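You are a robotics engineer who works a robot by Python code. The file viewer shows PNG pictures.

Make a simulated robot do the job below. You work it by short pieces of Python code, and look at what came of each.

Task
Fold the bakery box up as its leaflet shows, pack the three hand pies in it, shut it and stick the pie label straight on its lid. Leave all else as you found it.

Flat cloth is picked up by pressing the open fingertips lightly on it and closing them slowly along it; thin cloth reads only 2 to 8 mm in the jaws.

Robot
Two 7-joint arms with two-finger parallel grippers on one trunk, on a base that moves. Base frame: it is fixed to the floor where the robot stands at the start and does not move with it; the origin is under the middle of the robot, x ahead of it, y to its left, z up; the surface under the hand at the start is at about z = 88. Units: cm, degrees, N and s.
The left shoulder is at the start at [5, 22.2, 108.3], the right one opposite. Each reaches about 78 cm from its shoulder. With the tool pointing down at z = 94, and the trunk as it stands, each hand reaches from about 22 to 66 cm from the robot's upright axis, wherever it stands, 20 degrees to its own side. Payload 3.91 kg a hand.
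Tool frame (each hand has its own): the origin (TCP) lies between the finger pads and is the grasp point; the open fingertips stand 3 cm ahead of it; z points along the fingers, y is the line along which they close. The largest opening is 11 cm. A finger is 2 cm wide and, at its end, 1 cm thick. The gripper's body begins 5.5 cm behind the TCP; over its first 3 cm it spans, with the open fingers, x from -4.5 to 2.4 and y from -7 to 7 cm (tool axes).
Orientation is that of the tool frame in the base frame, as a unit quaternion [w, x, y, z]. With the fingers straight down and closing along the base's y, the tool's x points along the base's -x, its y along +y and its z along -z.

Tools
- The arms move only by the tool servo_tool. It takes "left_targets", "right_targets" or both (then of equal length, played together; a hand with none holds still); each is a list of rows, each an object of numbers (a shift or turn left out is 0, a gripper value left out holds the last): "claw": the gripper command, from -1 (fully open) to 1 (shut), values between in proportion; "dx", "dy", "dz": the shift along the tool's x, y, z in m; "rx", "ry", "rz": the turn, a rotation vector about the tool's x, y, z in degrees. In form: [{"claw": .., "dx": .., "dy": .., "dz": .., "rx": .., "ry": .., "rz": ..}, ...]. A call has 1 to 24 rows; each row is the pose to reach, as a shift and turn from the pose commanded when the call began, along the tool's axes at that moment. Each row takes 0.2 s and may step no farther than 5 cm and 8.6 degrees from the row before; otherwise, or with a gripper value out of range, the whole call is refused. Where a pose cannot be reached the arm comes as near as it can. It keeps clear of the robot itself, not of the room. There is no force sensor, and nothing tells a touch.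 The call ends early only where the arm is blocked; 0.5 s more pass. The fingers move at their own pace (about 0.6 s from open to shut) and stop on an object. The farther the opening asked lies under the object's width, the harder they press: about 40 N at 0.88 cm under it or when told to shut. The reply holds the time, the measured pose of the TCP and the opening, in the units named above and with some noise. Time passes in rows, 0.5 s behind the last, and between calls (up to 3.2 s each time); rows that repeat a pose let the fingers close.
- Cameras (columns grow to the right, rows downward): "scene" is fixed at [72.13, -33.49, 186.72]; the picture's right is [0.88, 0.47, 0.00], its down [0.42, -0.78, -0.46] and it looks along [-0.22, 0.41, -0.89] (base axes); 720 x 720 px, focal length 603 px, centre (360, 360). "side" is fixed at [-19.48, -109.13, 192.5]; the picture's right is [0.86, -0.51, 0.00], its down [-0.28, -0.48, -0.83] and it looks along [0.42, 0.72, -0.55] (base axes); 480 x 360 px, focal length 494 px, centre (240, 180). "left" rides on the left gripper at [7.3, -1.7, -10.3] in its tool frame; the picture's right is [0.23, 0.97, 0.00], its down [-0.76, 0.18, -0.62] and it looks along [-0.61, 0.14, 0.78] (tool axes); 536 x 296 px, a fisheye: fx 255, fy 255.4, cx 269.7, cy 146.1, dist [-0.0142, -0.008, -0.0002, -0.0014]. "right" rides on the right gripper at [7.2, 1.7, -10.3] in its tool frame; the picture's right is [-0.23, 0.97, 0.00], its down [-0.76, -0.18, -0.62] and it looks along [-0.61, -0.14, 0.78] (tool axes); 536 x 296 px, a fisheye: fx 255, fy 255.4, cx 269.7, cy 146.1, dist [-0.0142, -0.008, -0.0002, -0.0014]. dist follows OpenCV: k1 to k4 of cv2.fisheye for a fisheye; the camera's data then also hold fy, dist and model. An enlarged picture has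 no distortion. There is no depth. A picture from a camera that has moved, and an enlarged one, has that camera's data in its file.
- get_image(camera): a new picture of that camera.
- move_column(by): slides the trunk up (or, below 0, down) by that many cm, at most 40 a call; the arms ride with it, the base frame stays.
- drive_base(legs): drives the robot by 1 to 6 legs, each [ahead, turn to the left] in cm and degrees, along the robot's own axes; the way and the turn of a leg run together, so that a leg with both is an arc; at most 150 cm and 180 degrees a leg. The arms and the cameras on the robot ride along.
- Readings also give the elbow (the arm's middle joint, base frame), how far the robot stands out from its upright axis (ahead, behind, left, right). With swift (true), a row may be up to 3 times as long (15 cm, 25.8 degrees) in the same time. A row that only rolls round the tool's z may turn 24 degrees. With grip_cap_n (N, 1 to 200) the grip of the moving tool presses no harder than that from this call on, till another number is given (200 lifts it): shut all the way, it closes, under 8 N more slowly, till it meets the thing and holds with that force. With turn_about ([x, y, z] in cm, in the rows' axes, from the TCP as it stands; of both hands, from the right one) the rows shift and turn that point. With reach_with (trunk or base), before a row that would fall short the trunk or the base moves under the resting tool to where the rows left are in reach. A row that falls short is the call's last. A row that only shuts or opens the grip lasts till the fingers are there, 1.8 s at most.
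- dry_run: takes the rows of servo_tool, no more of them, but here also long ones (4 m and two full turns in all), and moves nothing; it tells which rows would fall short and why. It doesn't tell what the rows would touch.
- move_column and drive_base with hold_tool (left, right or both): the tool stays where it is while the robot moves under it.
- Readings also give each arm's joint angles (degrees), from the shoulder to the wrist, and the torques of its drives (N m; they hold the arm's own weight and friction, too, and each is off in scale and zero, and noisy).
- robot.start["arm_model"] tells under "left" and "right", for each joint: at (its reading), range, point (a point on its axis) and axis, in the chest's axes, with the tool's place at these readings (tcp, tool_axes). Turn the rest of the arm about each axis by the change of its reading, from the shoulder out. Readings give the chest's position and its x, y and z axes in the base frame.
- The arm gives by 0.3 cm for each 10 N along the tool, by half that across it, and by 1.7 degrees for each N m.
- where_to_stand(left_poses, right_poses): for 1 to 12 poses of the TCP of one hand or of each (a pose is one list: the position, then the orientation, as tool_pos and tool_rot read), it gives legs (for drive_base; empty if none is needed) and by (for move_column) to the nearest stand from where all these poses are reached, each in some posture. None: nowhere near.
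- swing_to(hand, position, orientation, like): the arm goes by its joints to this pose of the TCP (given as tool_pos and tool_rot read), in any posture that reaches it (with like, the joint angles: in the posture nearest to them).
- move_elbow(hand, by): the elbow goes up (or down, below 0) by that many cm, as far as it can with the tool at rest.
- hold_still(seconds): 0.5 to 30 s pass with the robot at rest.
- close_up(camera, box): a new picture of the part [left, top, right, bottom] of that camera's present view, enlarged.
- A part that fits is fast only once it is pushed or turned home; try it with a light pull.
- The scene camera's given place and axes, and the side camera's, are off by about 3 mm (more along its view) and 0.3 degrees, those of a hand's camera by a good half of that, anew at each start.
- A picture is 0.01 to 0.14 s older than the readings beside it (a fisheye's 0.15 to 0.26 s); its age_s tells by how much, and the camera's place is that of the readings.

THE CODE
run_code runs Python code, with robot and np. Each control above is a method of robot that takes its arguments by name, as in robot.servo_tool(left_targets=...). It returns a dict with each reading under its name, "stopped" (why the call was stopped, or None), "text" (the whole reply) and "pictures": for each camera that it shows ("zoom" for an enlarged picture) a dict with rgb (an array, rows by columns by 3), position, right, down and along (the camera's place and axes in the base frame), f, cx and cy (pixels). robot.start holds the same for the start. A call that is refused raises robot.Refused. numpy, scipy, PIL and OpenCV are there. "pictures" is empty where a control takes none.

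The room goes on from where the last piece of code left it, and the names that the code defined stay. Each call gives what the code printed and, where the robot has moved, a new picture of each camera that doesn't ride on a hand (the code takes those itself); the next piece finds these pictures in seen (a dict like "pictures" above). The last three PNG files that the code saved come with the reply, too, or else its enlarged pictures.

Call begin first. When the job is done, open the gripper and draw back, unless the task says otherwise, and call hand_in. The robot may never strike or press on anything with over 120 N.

Request:
begin()

```text
The code runs in /workdir/runs/start0.
time_s: 0.0
left_tool_pos: [33.95, 21.81, 115.63]
left_tool_rot: [0.0, 0.0, 1.0, 0.0]
left_gripper_width: 11.0
left_joint angles: [-14.2, 139.8, 44.6, 104.2, 141.7, -94.3, 42.9]
left_joint torques: [6.67, 2.57, 3.83, -4.17, 0.01, 0.07, 0.05]
left_elbow: [12.21, 40.4, 131.04]
right_tool_pos: [34.2, -2.6, 111.39]
right_tool_rot: [0.001, -0.001, 1.0, 0.0]
right_gripper_width: 11.01
right_joint angles: [106.5, 15.4, -65.3, 98.1, -68.1, 115.2, -88.7]
right_joint torques: [11.0, 0.76, 5.06, -2.37, -0.09, -0.02, -0.01]
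right_elbow: [32.82, -28.26, 117.43]
trunk travel left (down, up): [-32.5, 15.7]
robot x, y, heading: [-0.1, 0.2, 0.1]
stands out: [39.8, 29.3, 47.8, 34.6]
chest position: [0.07, 0.11, 108.33]
chest axes: [[1.0, 0.0, 0.0], [0.0, 1.0, 0.0], [0.0, 0.0, 1.0]]
at 0 s; pictures: scene, side
```

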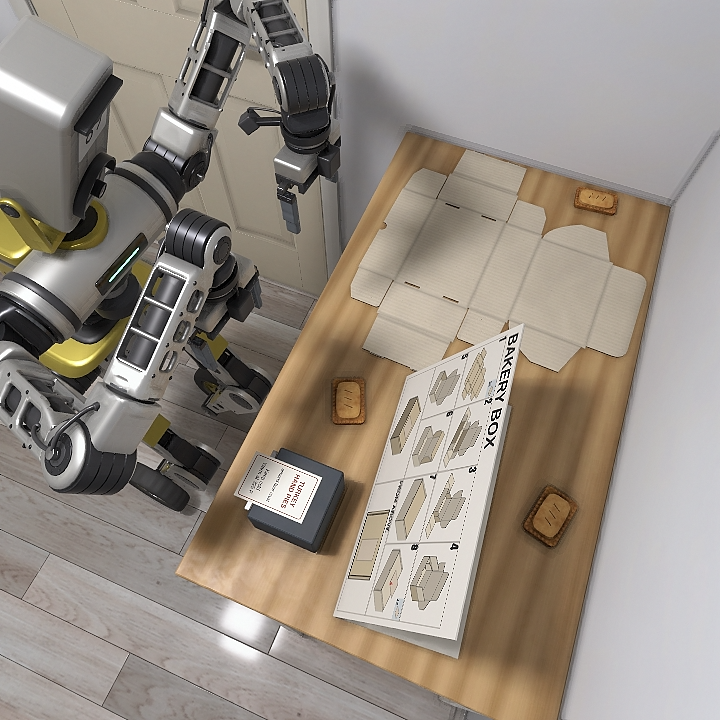

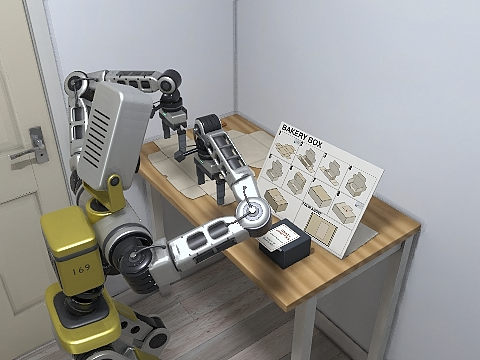

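```python
from PIL import Image
import cv2
def save(p,name):
    Image.fromarray(np.asarray(p['rgb']).astype(np.uint8)).save(name)
r=robot.close_up(camera='side',box=[255,115,395,265]); print(r['pictures'].keys(), r['pictures']['zoom']['rgb'].shape); save(r['pictures']['zoom'],'a.png')
r=robot.close_up(camera='scene',box=[320,315,540,660]); save(r['pictures']['zoom'],'b.png')
r=robot.close_up(camera='scene',box=[340,110,680,420]); save(r['pictures']['zoom'],'c.png')
print(robot.start.keys())
print(robot.start['arm_model'])
print({k:v for k,v in r['pictures']['zoom'].items() if k!='rgb'})
```

```text
dict_keys(['zoom']) (360, 480, 3)
dict_keys(['stopped', 'text', 'time_s', 'left_tool_pos', 'left_tool_rot', 'left_gripper_width', 'left_joint angles', 'left_joint torques', 'left_elbow', 'right_tool_pos', 'right_tool_rot', 'right_gripper_width', 'right_joint angles', 'right_joint torques', 'right_elbow', 'trunk travel left (down, up)', 'robot x, y, heading', 'stands out', 'chest position', 'chest axes', 'pictures', 'arm_model'])
{'left': {'at': [-14.15, 139.75, 44.64, 104.23, 141.72, -94.34, 42.93], 'range': [[-66.0, 170.0], [-23.0, 147.0], [-147.0, 147.0], [2.0, 144.0], [-164.0, 164.0], [-115.0, 115.0], [-172.0, 172.0]], 'point': [[5.0, 15.78, 0.0], [5.0, 22.22, 0.0], [6.67, 27.99, 6.61], [12.16, 40.38, 22.56], [19.64, 35.11, 24.83], [33.95, 21.82, 26.32], [33.95, 21.82, 20.82]], 'axis': [[0.0, -1.0, 0.0], [0.9697, 0.0, -0.2445], [-0.1866, -0.6461, -0.7401], [0.569, 0.543, -0.6175], [-0.7305, 0.6787, -0.0762], [-0.6807, -0.7326, -0.0001], [-0.0005, 0.0003, 1.0]], 'slides': [False, False, False, False, False, False, False], 'tcp': [33.96, 21.82, 7.32], 'tool_axes': [[-1.0, -0.0005, -0.0005], [-0.0005, 1.0, -0.0003], [0.0005, -0.0003, -1.0]]}, 'right': {'at': [106.54, 15.39,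 -65.3, 98.14, -68.06, 115.16, -88.75], 'range': [[-66.0, 170.0], [-23.0, 147.0], [-147.0, 147.0], [2.0, 144.0], [-164.0, 164.0], [-115.0, 115.0], [-172.0, 172.0]], 'point': [[5.0, -15.78, 0.0], [5.0, -22.22, 0.0], [13.25, -24.59, 2.45], [32.73, -28.37, 9.11], [34.41, -20.31, 13.71], [34.02, -2.59, 22.04], [34.02, -2.59, 16.54]], 'axis': [[0.0, -1.0, 0.0], [0.2847, 0.0, -0.9586], [0.9242, -0.2654, 0.2745], [-0.365, -0.4029, 0.8393], [-0.0198, 0.9047, 0.4257], [-0.9998, -0.0218, -0.0001], [0.0001, 0.0006, -1.0]], 'slides': [False, False, False, False, False, False, False], 'tcp': [34.02, -2.58, 3.04], 'tool_axes': [[-1.0, 0.0, -0.0001], [0.0, 1.0, 0.0006], [0.0001, 0.0006, -1.0]]}}
{'position': array([ 72.13, -33.49, 186.72]), 'right': array([0.8822, 0.471 , 0.    ]), 'down': array([ 0.4181, -0.7832, -0.4602]), 'along': array([-0.2168,  0.406 , -0.8878]), 'f': 1276.7, 'cx': 42.4, 'cy': 561.2, 'age_s': 0.039}
at 0 s; pictures: a.png, b.png, c.png
```

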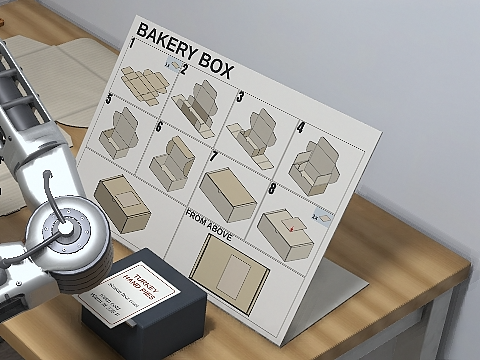

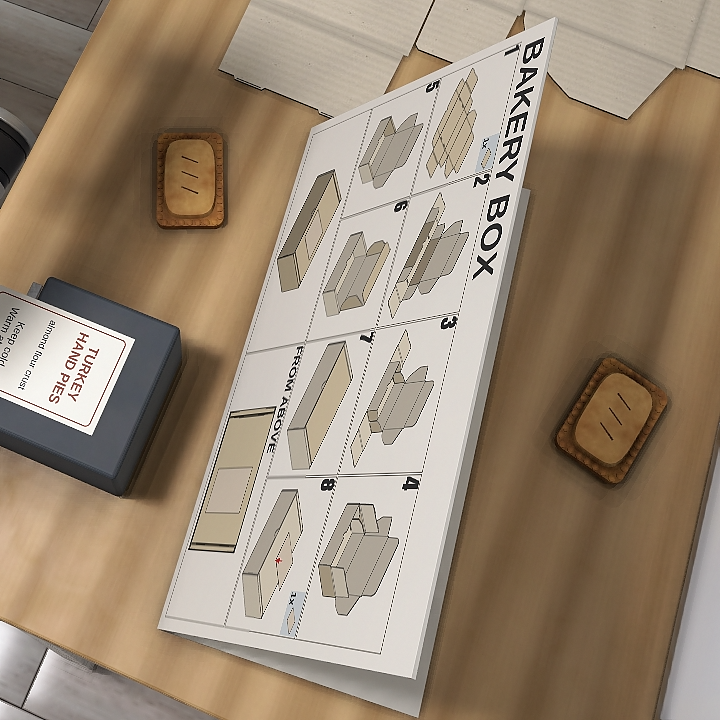

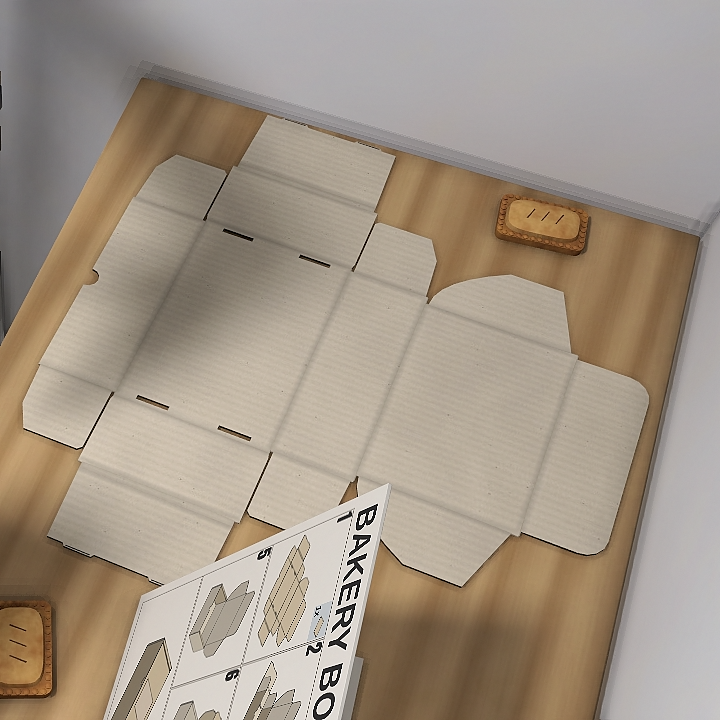

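```python
def zoom(cam,box,name=None):
    r=robot.close_up(camera=cam,box=box); p=r['pictures']['zoom']
    if name: save(p,name)
    return p
def up(p,name,k=2):
    im=Image.fromarray(np.asarray(p['rgb']).astype(np.uint8)); im=im.resize((im.width*k,im.height*k),Image.LANCZOS); im.save(name)
up(zoom('side',[265,130,325,175]),'a.png')
up(zoom('side',[315,145,380,195]),'b.png')
up(zoom('side',[258,160,322,208]),'c.png')
```

```text
at 0 s; pictures: a.png, b.png, c.png
```

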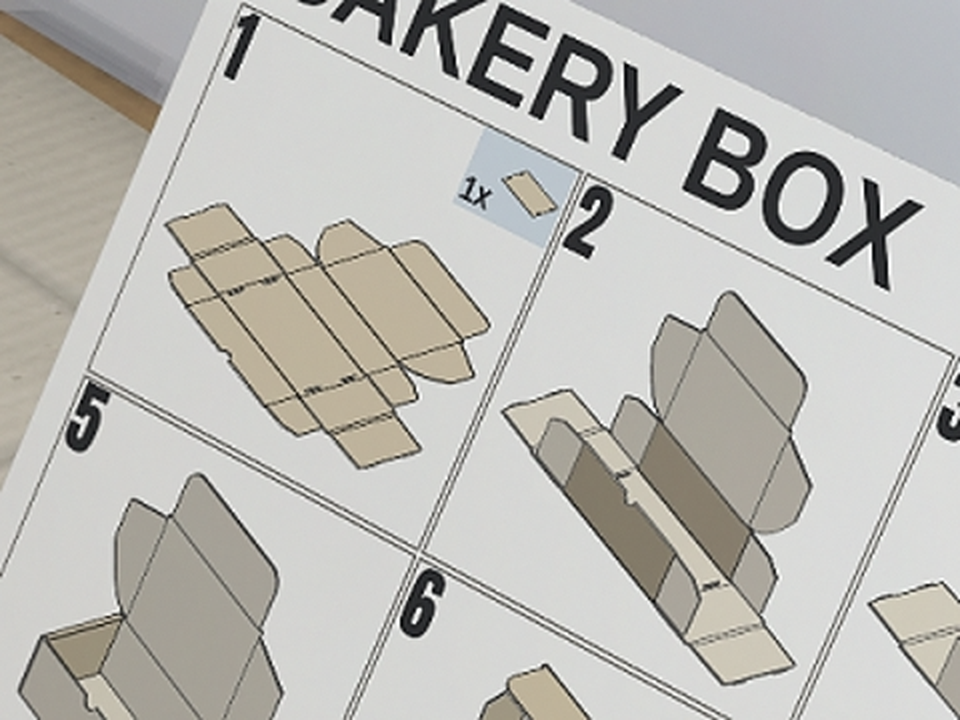

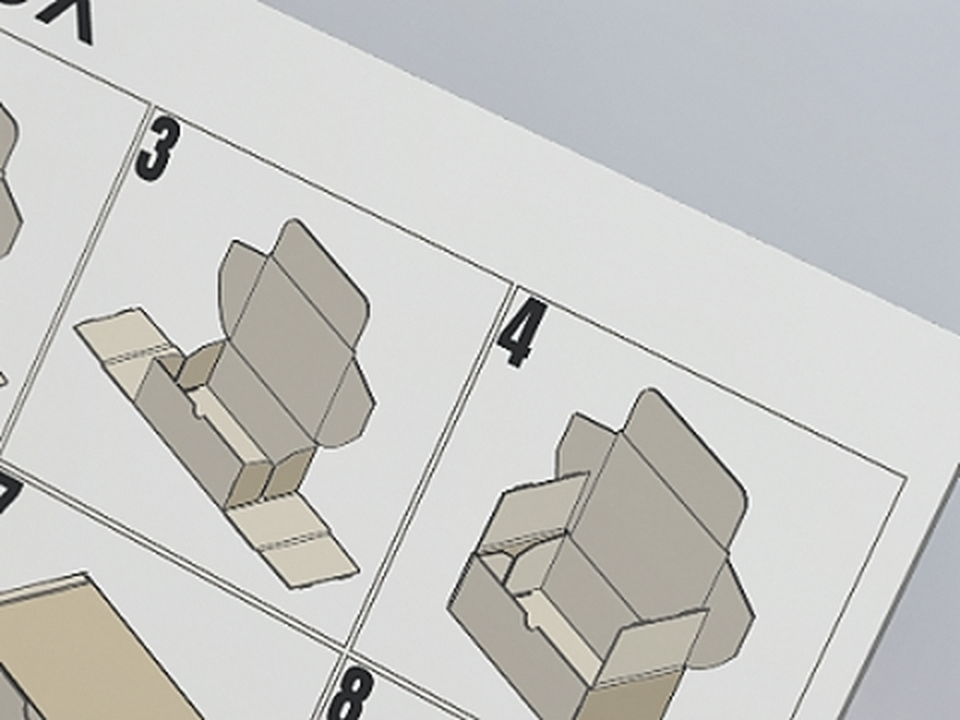

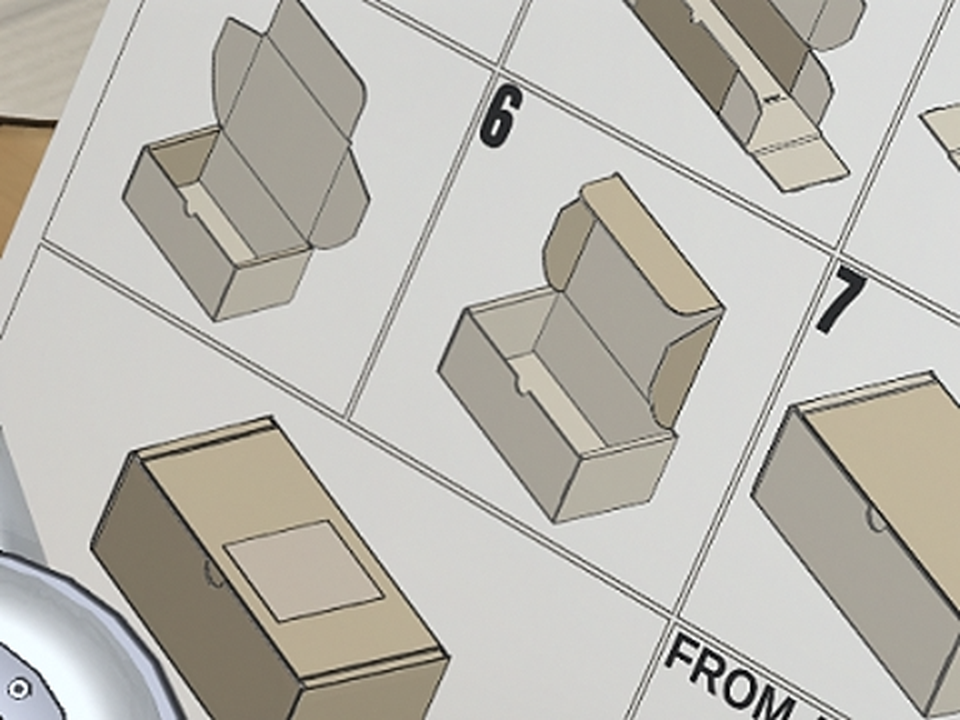

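```python
up(zoom('side',[305,175,370,225]),'a.png')
up(zoom('side',[295,195,360,250]),'b.png')
up(zoom('scene',[225,435,355,565]),'c.png',1)
```

```text
at 0 s; pictures: a.png, b.png, c.png
```

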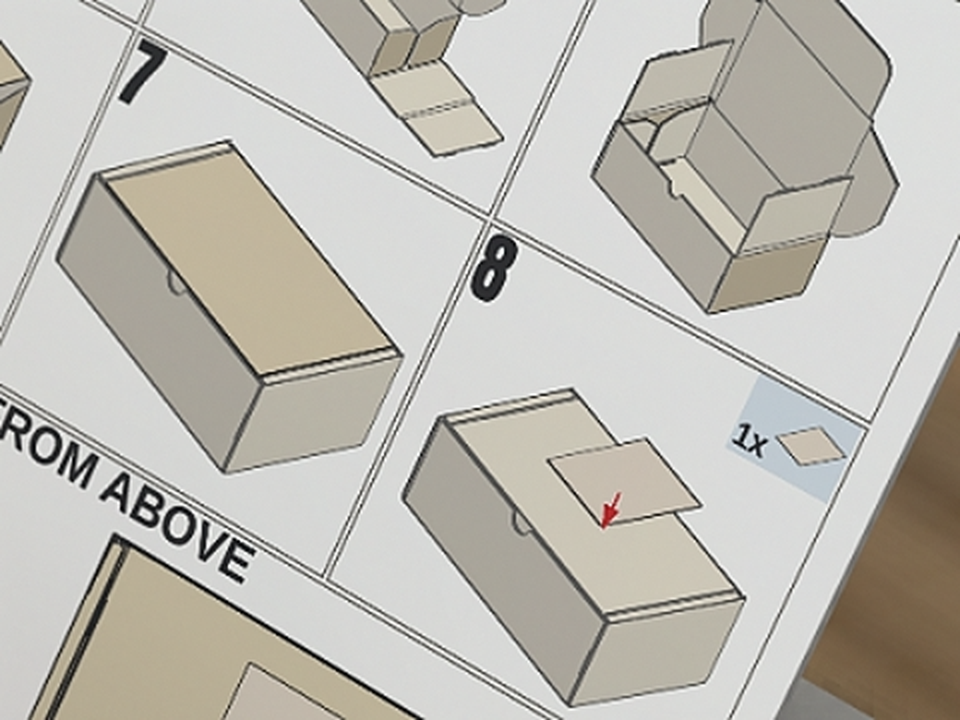

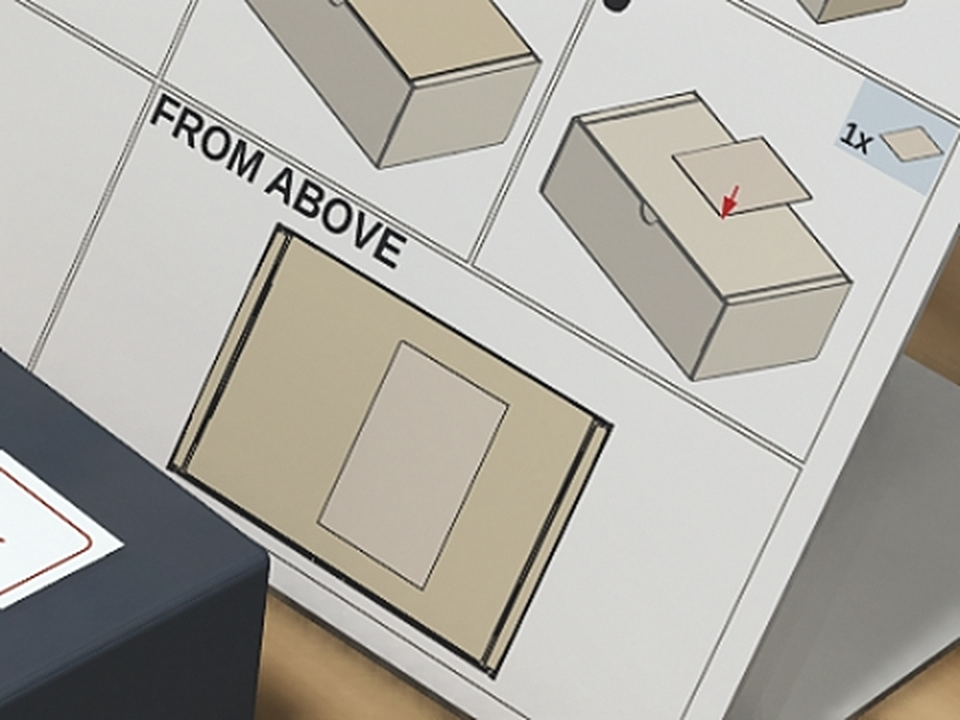

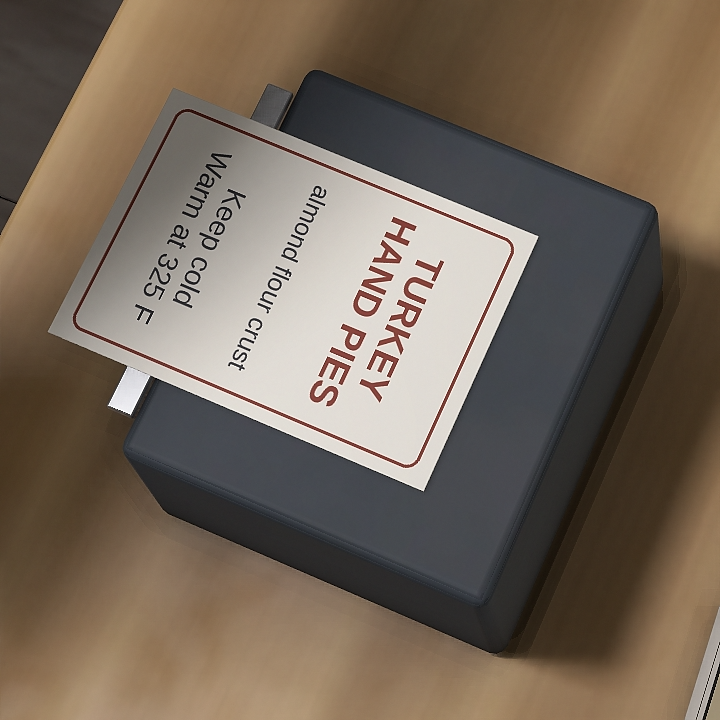

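```python
from scipy.spatial.transform import Rotation as Rot
def camR(p):
    M=np.array([p['right'],p['down'],p['along']],float)
    U,S,Vt=np.linalg.svd(M); return U@Vt
def isfish(p): return p.get('model') is not None and 'fish' in str(p.get('model'))
def proj(p,X):
    X=np.asarray(X,float); sh=X.shape[:-1]; X=X.reshape(-1,3)
    c=(X-np.asarray(p['position']))@camR(p).T
    if isfish(p):
        r=np.hypot(c[:,0],c[:,1]); th=np.arctan2(r,c[:,2]); k=p['dist']
        td=th*(1+k[0]*th**2+k[1]*th**4+k[2]*th**6+k[3]*th**8); s=td/np.maximum(r,1e-9)
        uv=np.stack([p['f']*c[:,0]*s+p['cx'],p.get('fy',p['f'])*c[:,1]*s+p['cy']],1)
    else:
        uv=np.stack([p['f']*c[:,0]/c[:,2]+p['cx'],p.get('fy',p['f'])*c[:,1]/c[:,2]+p['cy']],1)
        uv[c[:,2]<=0]=-1e4
    return uv.reshape(sh+(2,))
def ray(p,u,v):
    x=(u-p['cx'])/p['f']; y=(v-p['cy'])/p.get('fy',p['f'])
    if isfish(p):
        td=np.hypot(x,y); th=td; k=p['dist']
        for i in range(20): th=td/(1+k[0]*th**2+k[1]*th**4+k[2]*th**6+k[3]*th**8)
        s=np.sin(th)/max(td,1e-9); d=np.array([x*s,y*s,np.cos(th)])
    else: d=np.array([x,y,1.]); d/=np.linalg.norm(d)
    return camR(p).T@d
def bp(p,u,v,z):
    d=ray(p,u,v); o=np.asarray(p['position'],float); return o+d*(z-o[2])/d[2]
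def tri(*obs):
    A=np.zeros((3,3)); b=np.zeros(3); L=[]
    for p,u,v in obs:
        d=ray(p,u,v); o=np.asarray(p['position'],float); M=np.eye(3)-np.outer(d,d); A+=M; b+=M@o; L.append((M,o))
    X=np.linalg.solve(A,b); return X,[round(float(np.linalg.norm(M@(X-o))),2) for M,o in L]
def ortho(p,x0,x1,y0,y1,z,s=14,name=None,grid=5):
    # up = +x , left = +y
    xs=x1-(np.arange(int((x1-x0)*s))+.5)/s; ys=y1-(np.arange(int((y1-y0)*s))+.5)/s
    Y,X=np.meshgrid(ys,xs); P=np.stack([X,Y,np.full_like(X,z)],-1)
    uv=proj(p,P).astype(np.float32)
    im=cv2.remap(np.asarray(p['rgb']).astype(np.uint8),uv[...,0]-.5,uv[...,1]-.5,cv2.INTER_CUBIC)
    im=np.ascontiguousarray(im)
    if grid:
        for x in np.arange(np.ceil(x0/grid)*grid,x1,grid):
            r=int((x1-x)*s); cv2.line(im,(0,r),(12,r),(0,0,255),1); cv2.putText(im,'%g'%x,(14,r+4),0,0.4,(0,0,255),1)
            for y in np.arange(np.ceil(y0/grid)*grid,y1,grid):
                c=int((y1-y)*s); cv2.drawMarker(im,(c,r),(255,0,0),cv2.MARKER_CROSS,5,1)
        for y in np.arange(np.ceil(y0/grid)*grid,y1,grid):
            c=int((y1-y)*s); cv2.putText(im,'%g'%y,(c-8,12),0,0.4,(0,0,255),1)
    if name: Image.fromarray(im).save(name)
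    return im
S0=robot.get_image(camera='scene')['pictures']['scene']
ortho(S0,25,100,-50,65,88,s=9,name='a.png')
Z0=zoom('scene',[340,110,680,420])
ortho(Z0,28,92,0,62,88,s=16,name='b.png')
L0=robot.get_image(camera='left')['pictures']['left']; R0=robot.get_image(camera='right')['pictures']['right']
print({k:v for k,v in L0.items() if k!='rgb'})
Image.fromarray(np.vstack([L0['rgb'],R0['rgb']]).astype(np.uint8)).resize((1072,1184)).save('c.png')
```

```text
{'position': array([ 26.67,  20.09, 125.87]), 'right': array([-0.2274,  0.9738, -0.0016]), 'down': array([0.7612, 0.1788, 0.6235]), 'along': array([ 0.6074,  0.1406, -0.7819]), 'f': 255.0, 'cx': 269.7, 'cy': 146.1, 'fy': 255.4, 'dist': array([-0.0142, -0.008 , -0.0002, -0.0014]), 'model': 'fisheye', 'age_s': 0.204}
at 0 s; pictures: a.png, b.png, c.png
```

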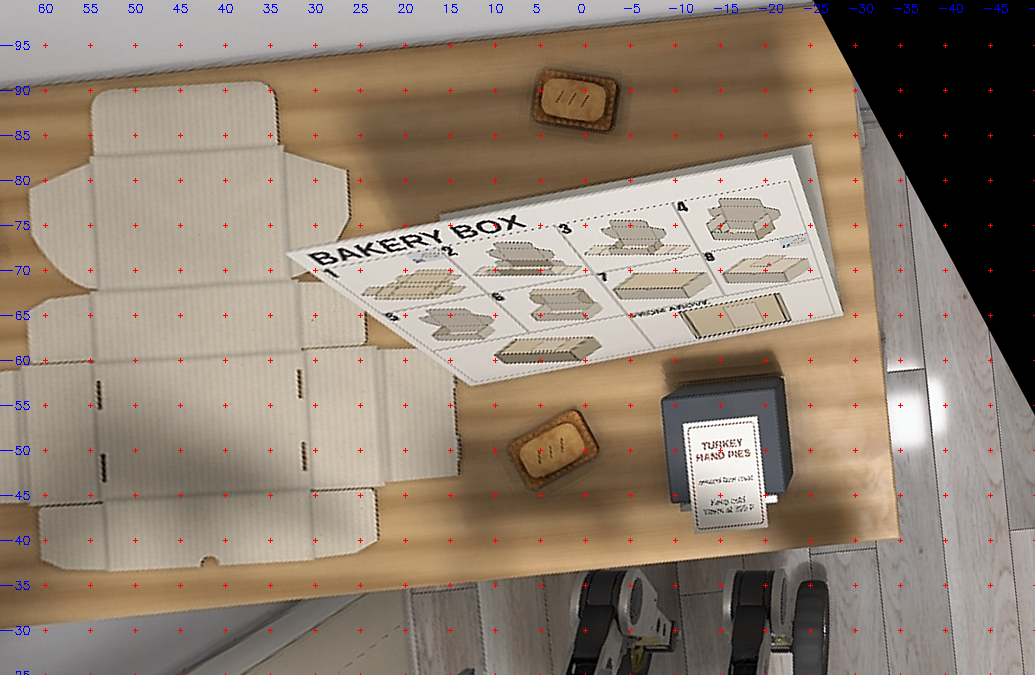

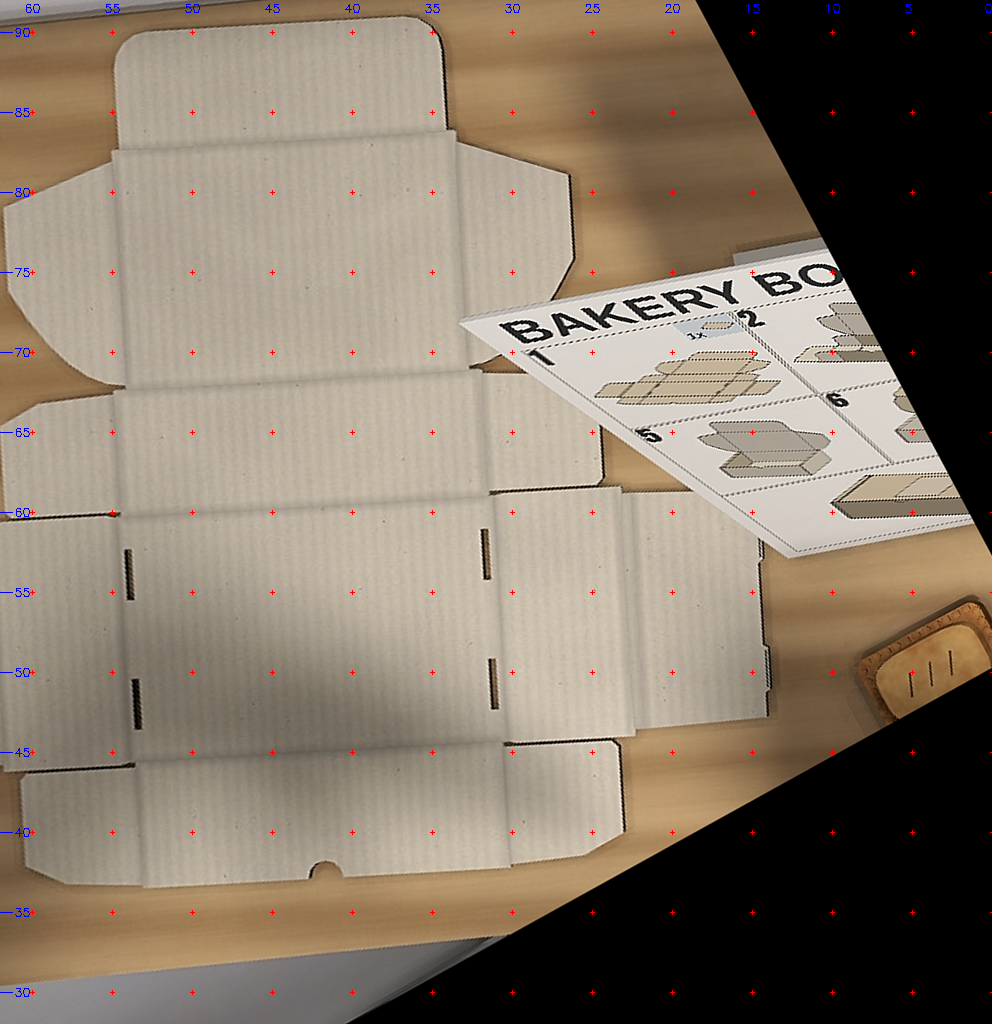

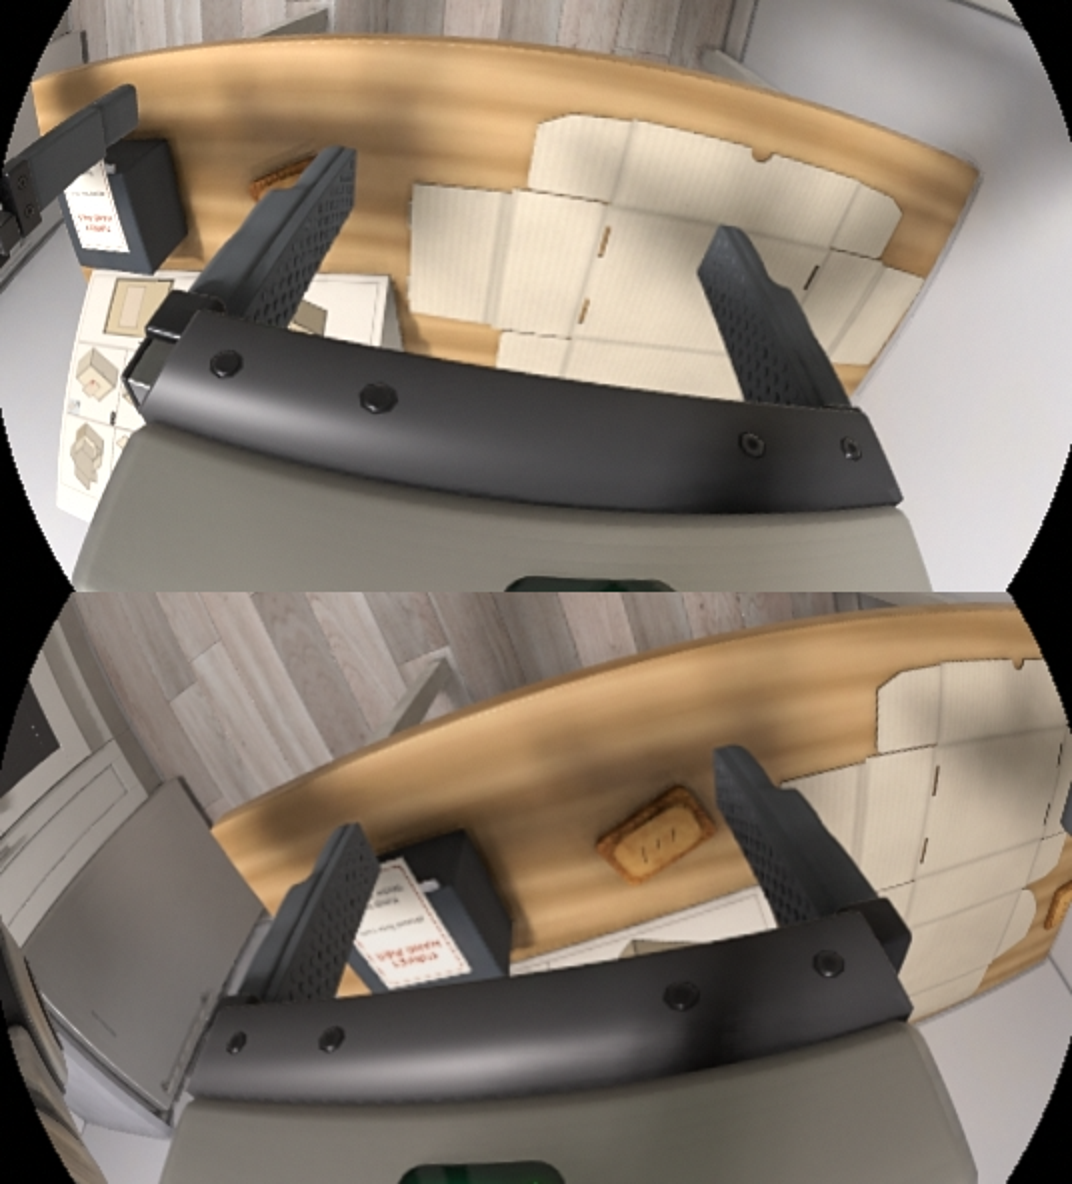

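```python
ortho(Z0,28,96,10,80,88,s=15,name='a.png')
ZL=zoom('left',[190,30,490,200])
print({k:v for k,v in ZL.items() if k!='rgb'}, ZL['rgb'].shape)
ortho(ZL,28,70,10,80,88,s=15,name='b.png')
up(zoom('side',[130,105,290,225]),'c.png')
```

```text
{'position': array([ 26.67,  20.09, 125.87]), 'right': array([-0.2274,  0.9738, -0.0016]), 'down': array([0.7612, 0.1788, 0.6235]), 'along': array([ 0.6074,  0.1406, -0.7819]), 'f': 309.8, 'cx': 108.6, 'cy': 333.4, 'age_s': 0.204} (536, 536, 3)
at 0 s; pictures: a.png, b.png, c.png
```

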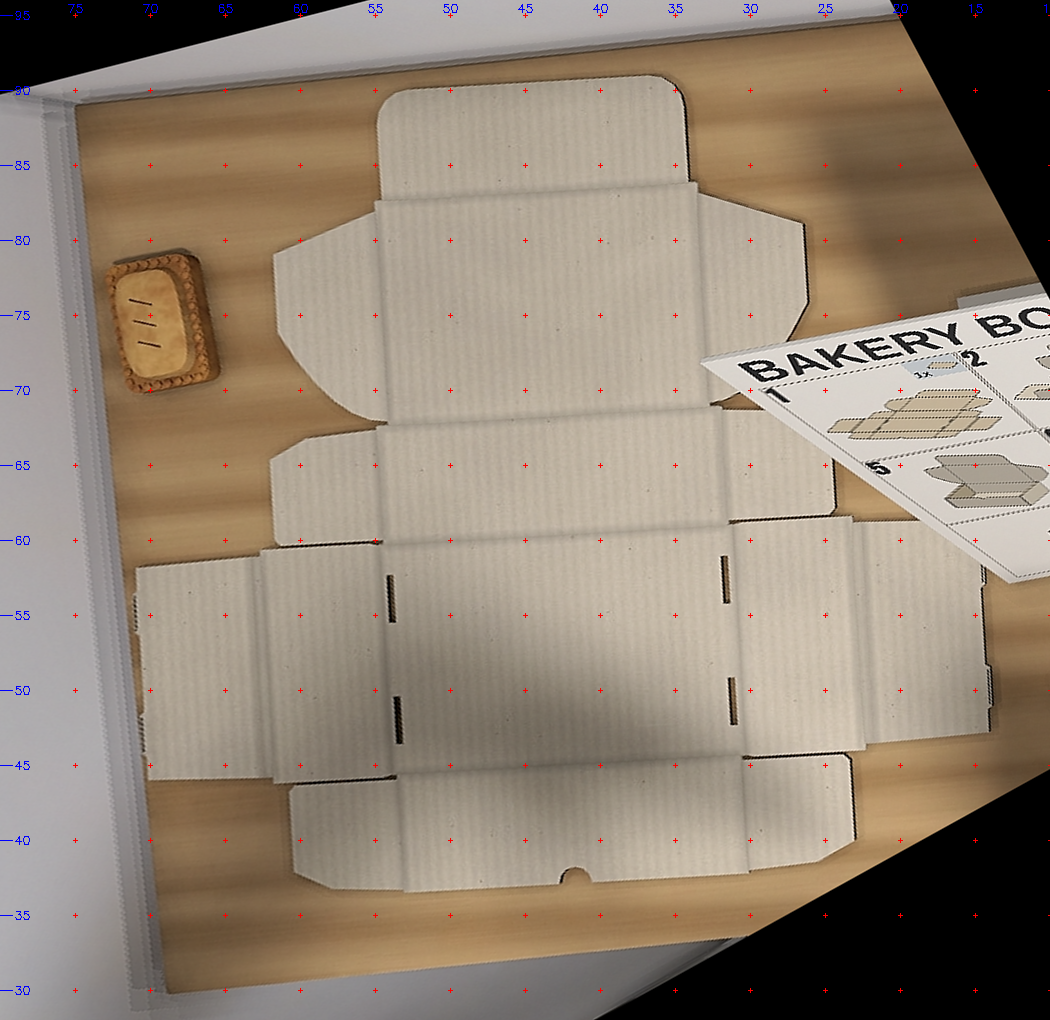

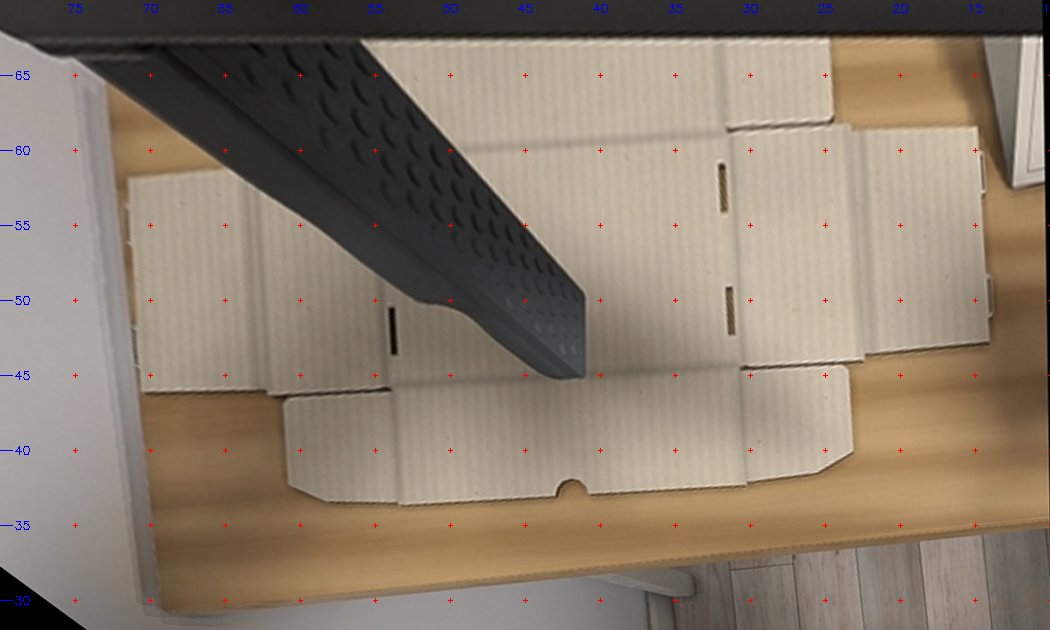

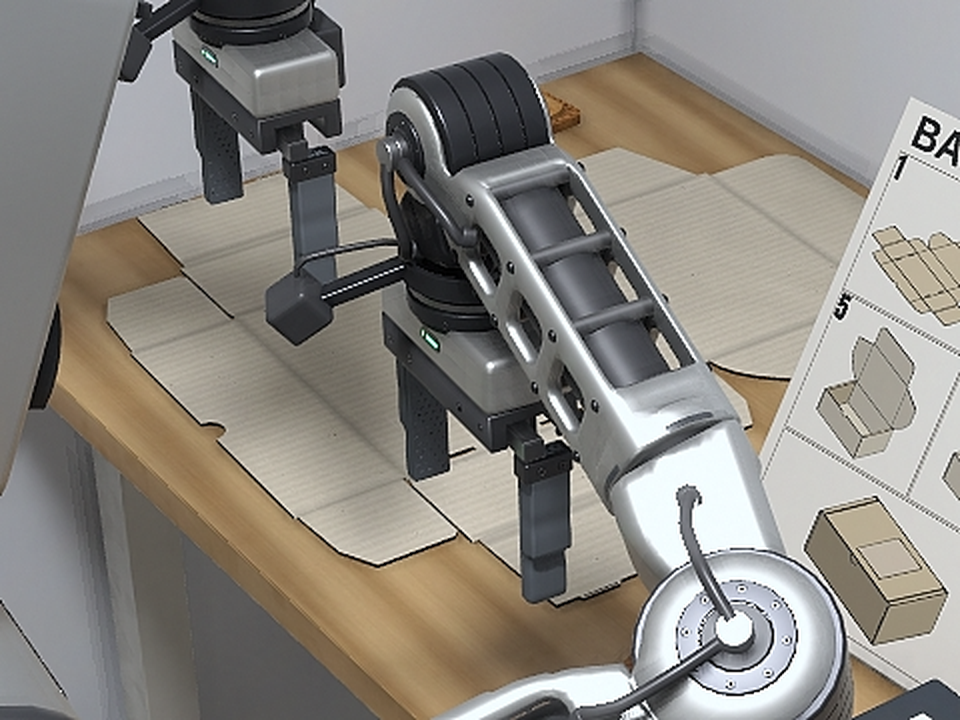

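```python
for i in range(4):
    r=robot.hold_still(seconds=0.5); print(r['left_tool_pos'],r['left_tool_rot'],r['right_tool_pos'],r['robot x, y, heading'],r['left_joint angles'])
print(r['text'])
up(zoom('side',[0,120,320,360]),'a.png')
up(zoom('scene',[340,250,470,380]),'b.png',1)
up(zoom('side',[135,135,215,205]),'c.png')
for uv in [(160,490),(205,385),(190,460)]: print(bp(S0,*uv,8))
```

```text
[33.95, 21.8, 115.63] [0.0, 0.0, 1.0, 0.0] [34.2, -2.6, 111.4] [-0.1, 0.2, 0.1] [-14.1, 139.7, 44.6, 104.2, 141.7, -94.3, 42.9]
[33.95, 21.81, 115.63] [0.0, 0.0, 1.0, 0.0] [34.2, -2.6, 111.39] [-0.1, 0.2, 0.1] [-14.1, 139.7, 44.6, 104.2, 141.7, -94.3, 42.9]
[33.95, 21.81, 115.63] [0.0, 0.0, 1.0, 0.0] [34.2, -2.6, 111.39] [-0.1, 0.2, 0.1] [-14.2, 139.8, 44.6, 104.2, 141.7, -94.3, 42.9]
[33.95, 21.81, 115.63] [0.0, 0.0, 1.0, 0.0] [34.2, -2.6, 111.39] [-0.1, 0.2, 0.1] [-14.2, 139.8, 44.6, 104.2, 141.7, -94.3, 42.9]
time_s: 2.0
left_tool_pos: [33.95, 21.81, 115.63]
left_tool_rot: [0.0, 0.0, 1.0, 0.0]
left_gripper_width: 11.0
left_joint angles: [-14.2, 139.8, 44.6, 104.2, 141.7, -94.3, 42.9]
left_joint torques: [6.79, 2.86, 3.8, -4.15, 0.02, 0.08, 0.02]
left_elbow: [12.21, 40.4, 131.04]
right_tool_pos: [34.2, -2.6, 111.39]
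right_tool_rot: [0.001, -0.001, 1.0, 0.0]
right_gripper_width: 11.01
right_joint angles: [106.5, 15.4, -65.3, 98.1, -68.1, 115.2, -88.7]
right_joint torques: [11.52, 0.89, 5.09, -2.05, -0.09, 0.02, -0.04]
right_elbow: [32.82, -28.26, 117.43]
trunk travel left (down, up): [-32.5, 15.7]
robot x, y, heading: [-0.1, 0.2, 0.1]
stands out: [39.8, 29.3, 47.8, 34.6]
chest position: [0.07, 0.11, 108.33]
chest axes: [[1.0, 0.0, 0.0], [0.0, 1.0, 0.0], [0.0, 0.0, 1.0]]
[ -3.78313423 -18.84622358   8.        ]
[-11.8668623   16.25560017   8.        ]
[-1.30592864 -6.93032886  8.        ]
at 2 s; pictures: scene, side, a.png, b.png, c.png
```

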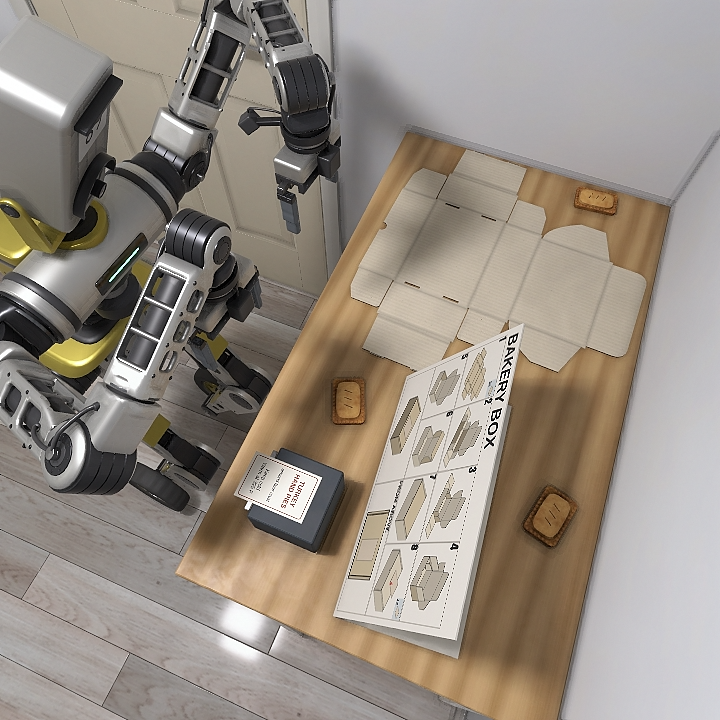

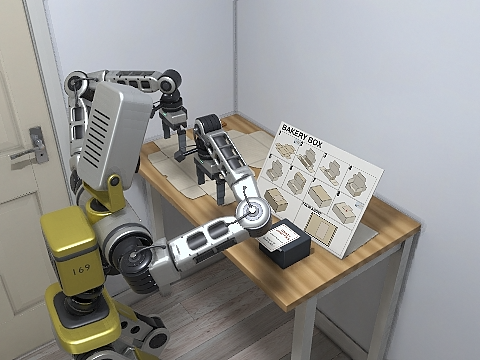

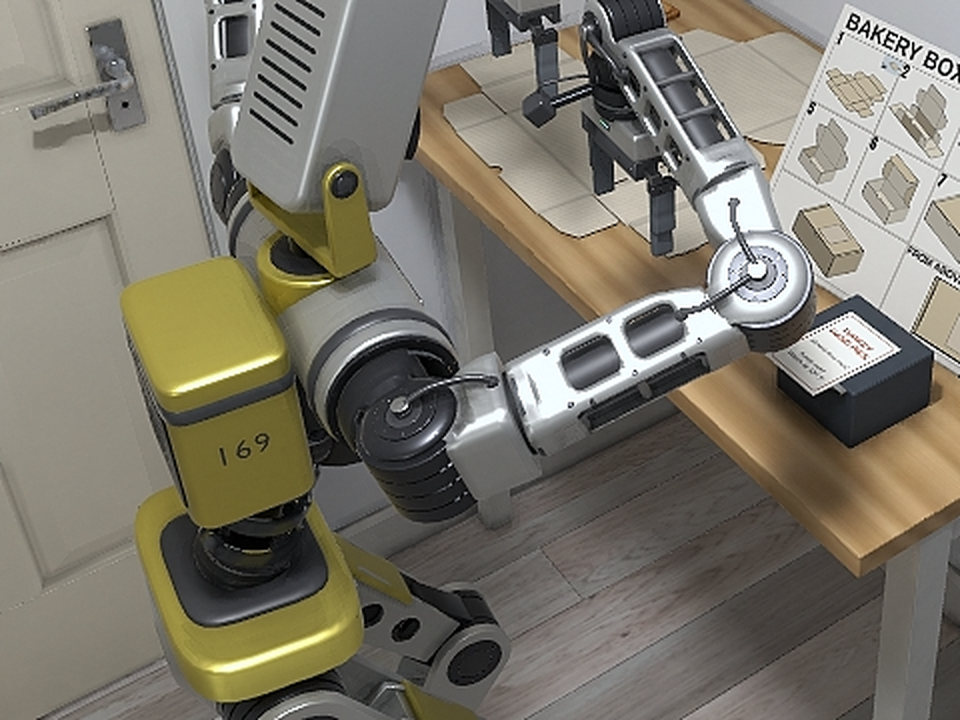

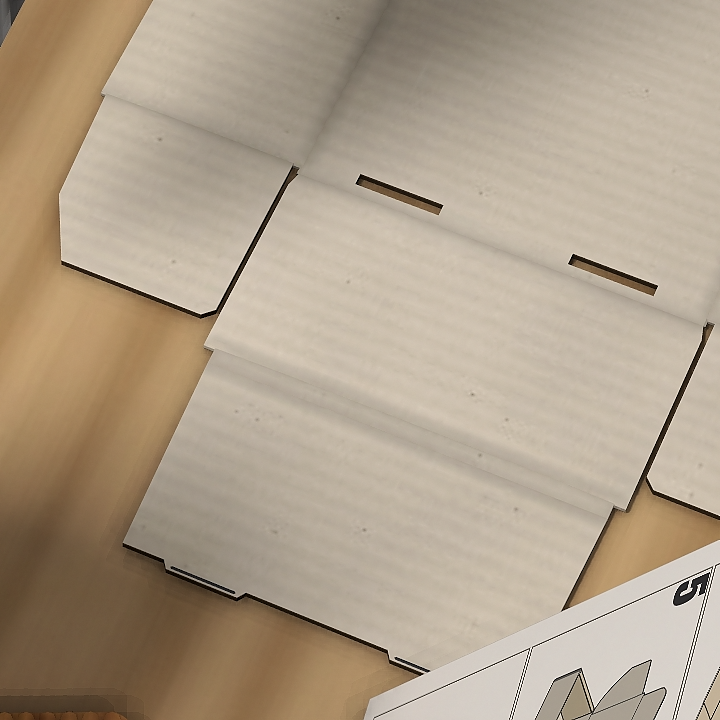

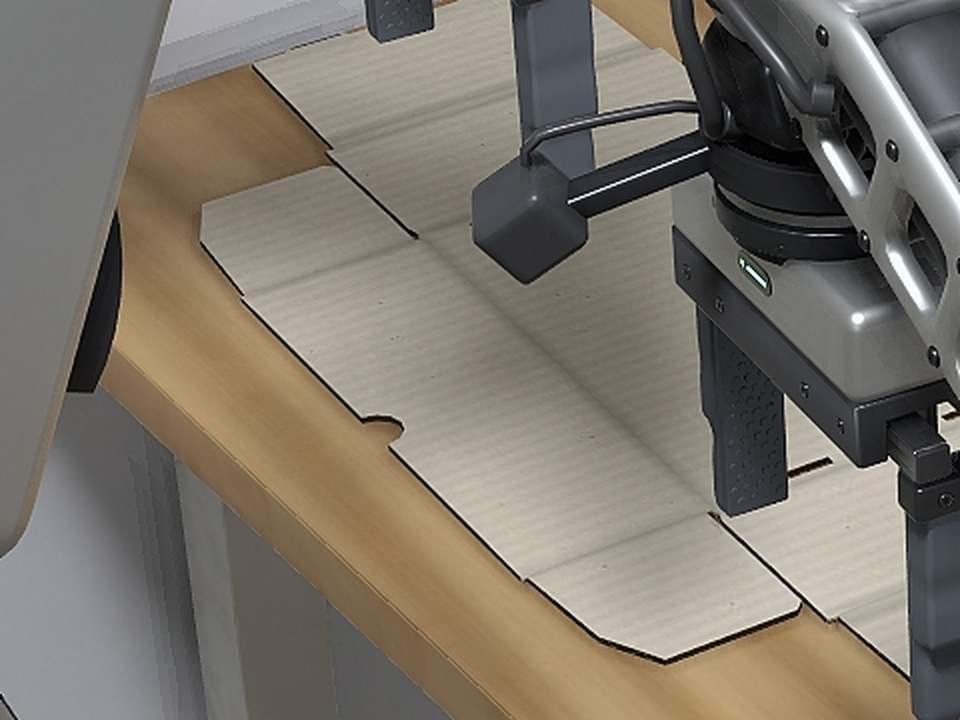

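```python
SD0=robot.get_image(camera='side')['pictures']['side']
print('leaflet TL',tri((S0,523,324),(SD0,282,121)))
print('leaflet TR',tri((S0,457,639),(SD0,384,169)))
print('leaflet BR',tri((S0,334,616),(SD0,342,259)))
print('table FR',tri((S0,176,573),(SD0,287,305)))
print('table BL',tri((S0,669,206),(SD0,236,113.5)))
print('leaflet BL',bp(S0,404,378,88), 'foot', bp(S0,459,657,88),bp(S0,511,403,88))
AM=robot.start['arm_model']
def q2R(q): return Rot.from_quat([q[1],q[2],q[3],q[0]]).as_matrix()
def R2q(R):
    q=Rot.from_matrix(R).as_quat(); return [float(q[3]),float(q[0]),float(q[1]),float(q[2])]
ST={'r':robot.hold_still(seconds=0.5)}
CMD={}; CLAW={'left':-1.,'right':-1.}
def meas(h,r=None):
    r=r or ST['r']; return np.array(r[h+'_tool_pos'],float),q2R(r[h+'_tool_rot'])
def sync(*hs):
    for h in hs or ('left','right'): CMD[h]=meas(h)
sync()
def fk(h,q):
    m=AM[h]; R=np.eye(3); t=np.zeros(3); pts=[]; axs=[]
    for i in range(7):
        a=np.array(m['axis'][i]); a=a/np.linalg.norm(a); p=np.array(m['point'][i])
        pts.append(R@p+t); axs.append(R@a)
        Ri=Rot.from_rotvec(a*np.radians(q[i]-m['at'][i])).as_matrix()
        t=R@(p-Ri@p)+t; R=R@Ri
    return R@np.array(m['tcp'])+t, R@np.array(m['tool_axes']).T, np.array(pts), np.array(axs)
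def chest(r=None):
    r=r or ST['r']; return np.array(r['chest position'],float),np.array(r['chest axes'],float).T
from scipy.optimize import least_squares
def ik(h,p,R,q0,ch=None,elbow=None,w=0.02):
    c,C=ch or chest(); pl=C.T@(np.asarray(p)-c); Rl=C.T@R
    rg=np.array(AM[h]['range']); q0=np.clip(np.array(q0,float),rg[:,0]+1,rg[:,1]-1)
    def f(q):
        P,Q,pts,_=fk(h,q); e=[P-pl,np.degrees(Rot.from_matrix(Q.T@Rl).as_rotvec())*.5]
        e.append(w*(pts[3]-C.T@(np.asarray(elbow)-c)) if elbow is not None else 0.002*(q-q0))
        return np.concatenate(e)
    s=least_squares(f,q0,bounds=(rg[:,0],rg[:,1]),max_nfev=60); P,Q,pts,_=fk(h,s.x)
    return s.x,float(np.linalg.norm(s.fun[:6])),C@pts[3]+c
def iks(h,p,R,ch=None,n=14,elbow=None,seed=0):
    rng=np.random.default_rng(seed); rg=np.array(AM[h]['range']); out=[]
    for i in range(n):
        q0=rg[:,0]+(rg[:,1]-rg[:,0])*rng.uniform(.15,.85,7)
        q,e,el=ik(h,p,R,q0,ch,elbow)
        if e<0.3 and not any(np.abs(q-o[0]).max()<8 for o in out): out.append((q,el,np.minimum(q-rg[:,0],rg[:,1]-q).min()))
    return out
np.set_printoptions(precision=2,suppress=True,linewidth=160)
d=robot.dry_run(left_targets=[dict(dx=-0.05,dy=0.05,dz=0.1)]); print(d)
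for h in('left','right'):
    P,Q,pts,_=fk(h,ST['r'][h+'_joint angles']); c,C=chest(); print(C@P+c,meas(h)[0])
    print(fk(h,[0]*7))
# door handle on the wall
def wall_y(x): return 70.3+0.1*(x-29.8)
o=np.array(SD0['position']); 
for uv in [(38,143),(12,157),(40,156)]:
    dd=ray(SD0,*uv); 
    for off in (0,6):
        t=(70.3-off+0.1*(o[0]-29.8)-o[1])/(dd[1]-0.1*dd[0]); print(uv,off,o+t*dd)
```

```text
leaflet TL (array([ 71.71145204,  15.51621117, 114.43622403]), [0.27, 0.27])
leaflet TR (array([ 79.7195258, -25.4585029, 114.6341804]), [0.28, 0.28])
leaflet BR (array([ 64.96928909, -28.48975054,  88.44879472]), [0.23, 0.23])
table FR (array([ 40.13687273, -34.65009461,  87.93369646]), [0.26, 0.26])
table BL (array([88.53024482, 75.98139082, 87.63416457]), [0.36, 0.36])
leaflet BL [56.81008101 12.16855682 88.        ] foot [ 84.00411827 -24.8533567   88.        ] [75.77493323 16.70233155 88.        ]
{'stopped': None, 'text': 'every row is in reach', 'every row is in reach': '', 'pictures': {}}
[ 34.06  21.93 115.62] [ 33.95  21.81 115.63]
(array([  5.  ,  22.23, -77.57]), array([[-1., -0., -0.],
       [-0.,  1., -0.],
       [ 0., -0., -1.]]), array([[  5.  ,  15.78,   0.  ],
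       [  5.  ,  22.22,   0.  ],
       [  5.  ,  22.22,  -8.93],
       [  7.  ,  22.22, -29.77],
       [  5.  ,  22.23, -38.98],
       [  5.  ,  22.23, -58.57],
       [  5.  ,  22.23, -64.07]]), array([[ 0., -1.,  0.],
       [ 1.,  0., -0.],
       [ 0., -0.,  1.],
       [ 0., -1., -0.],
       [ 0.,  0.,  1.],
       [ 0., -1.,  0.],
       [ 0.,  0.,  1.]]))
[ 34.12  -2.49 111.36] [ 34.2  -2.6 111.4]
(array([  5.01, -22.23, -77.56]), array([[-1.,  0., -0.],
       [-0.,  1., -0.],
       [ 0., -0., -1.]]), array([[  5.  , -15.78,   0.  ],
       [  5.  , -22.22,   0.  ],
       [  5.  , -22.22,  -8.93],
       [  7.  , -22.22, -29.76],
       [  5.  , -22.22, -38.98],
       [  5.01, -22.23, -58.56],
       [  5.01, -22.23, -64.06]]), array([[ 0., -1.,  0.],
       [-1.,  0., -0.],
       [ 0., -0., -1.],
       [-0., -1.,  0.],
       [-0., -0., -1.],
       [-0., -1.,  0.],
       [-0., -0., -1.]]))
(38, 143) 0 [ -2.06  67.11 102.12]
(38, 143) 6 [ -2.66  61.05 105.22]
(12, 157) 0 [-11.98  66.12  99.62]
(12, 157) 6 [-12.24  60.1  102.81]
(40, 156) 0 [-2.53 67.07 96.67]
(40, 156) 6 [-3.11 61.01 99.96]
at 3 s; pictures: scene, side
```

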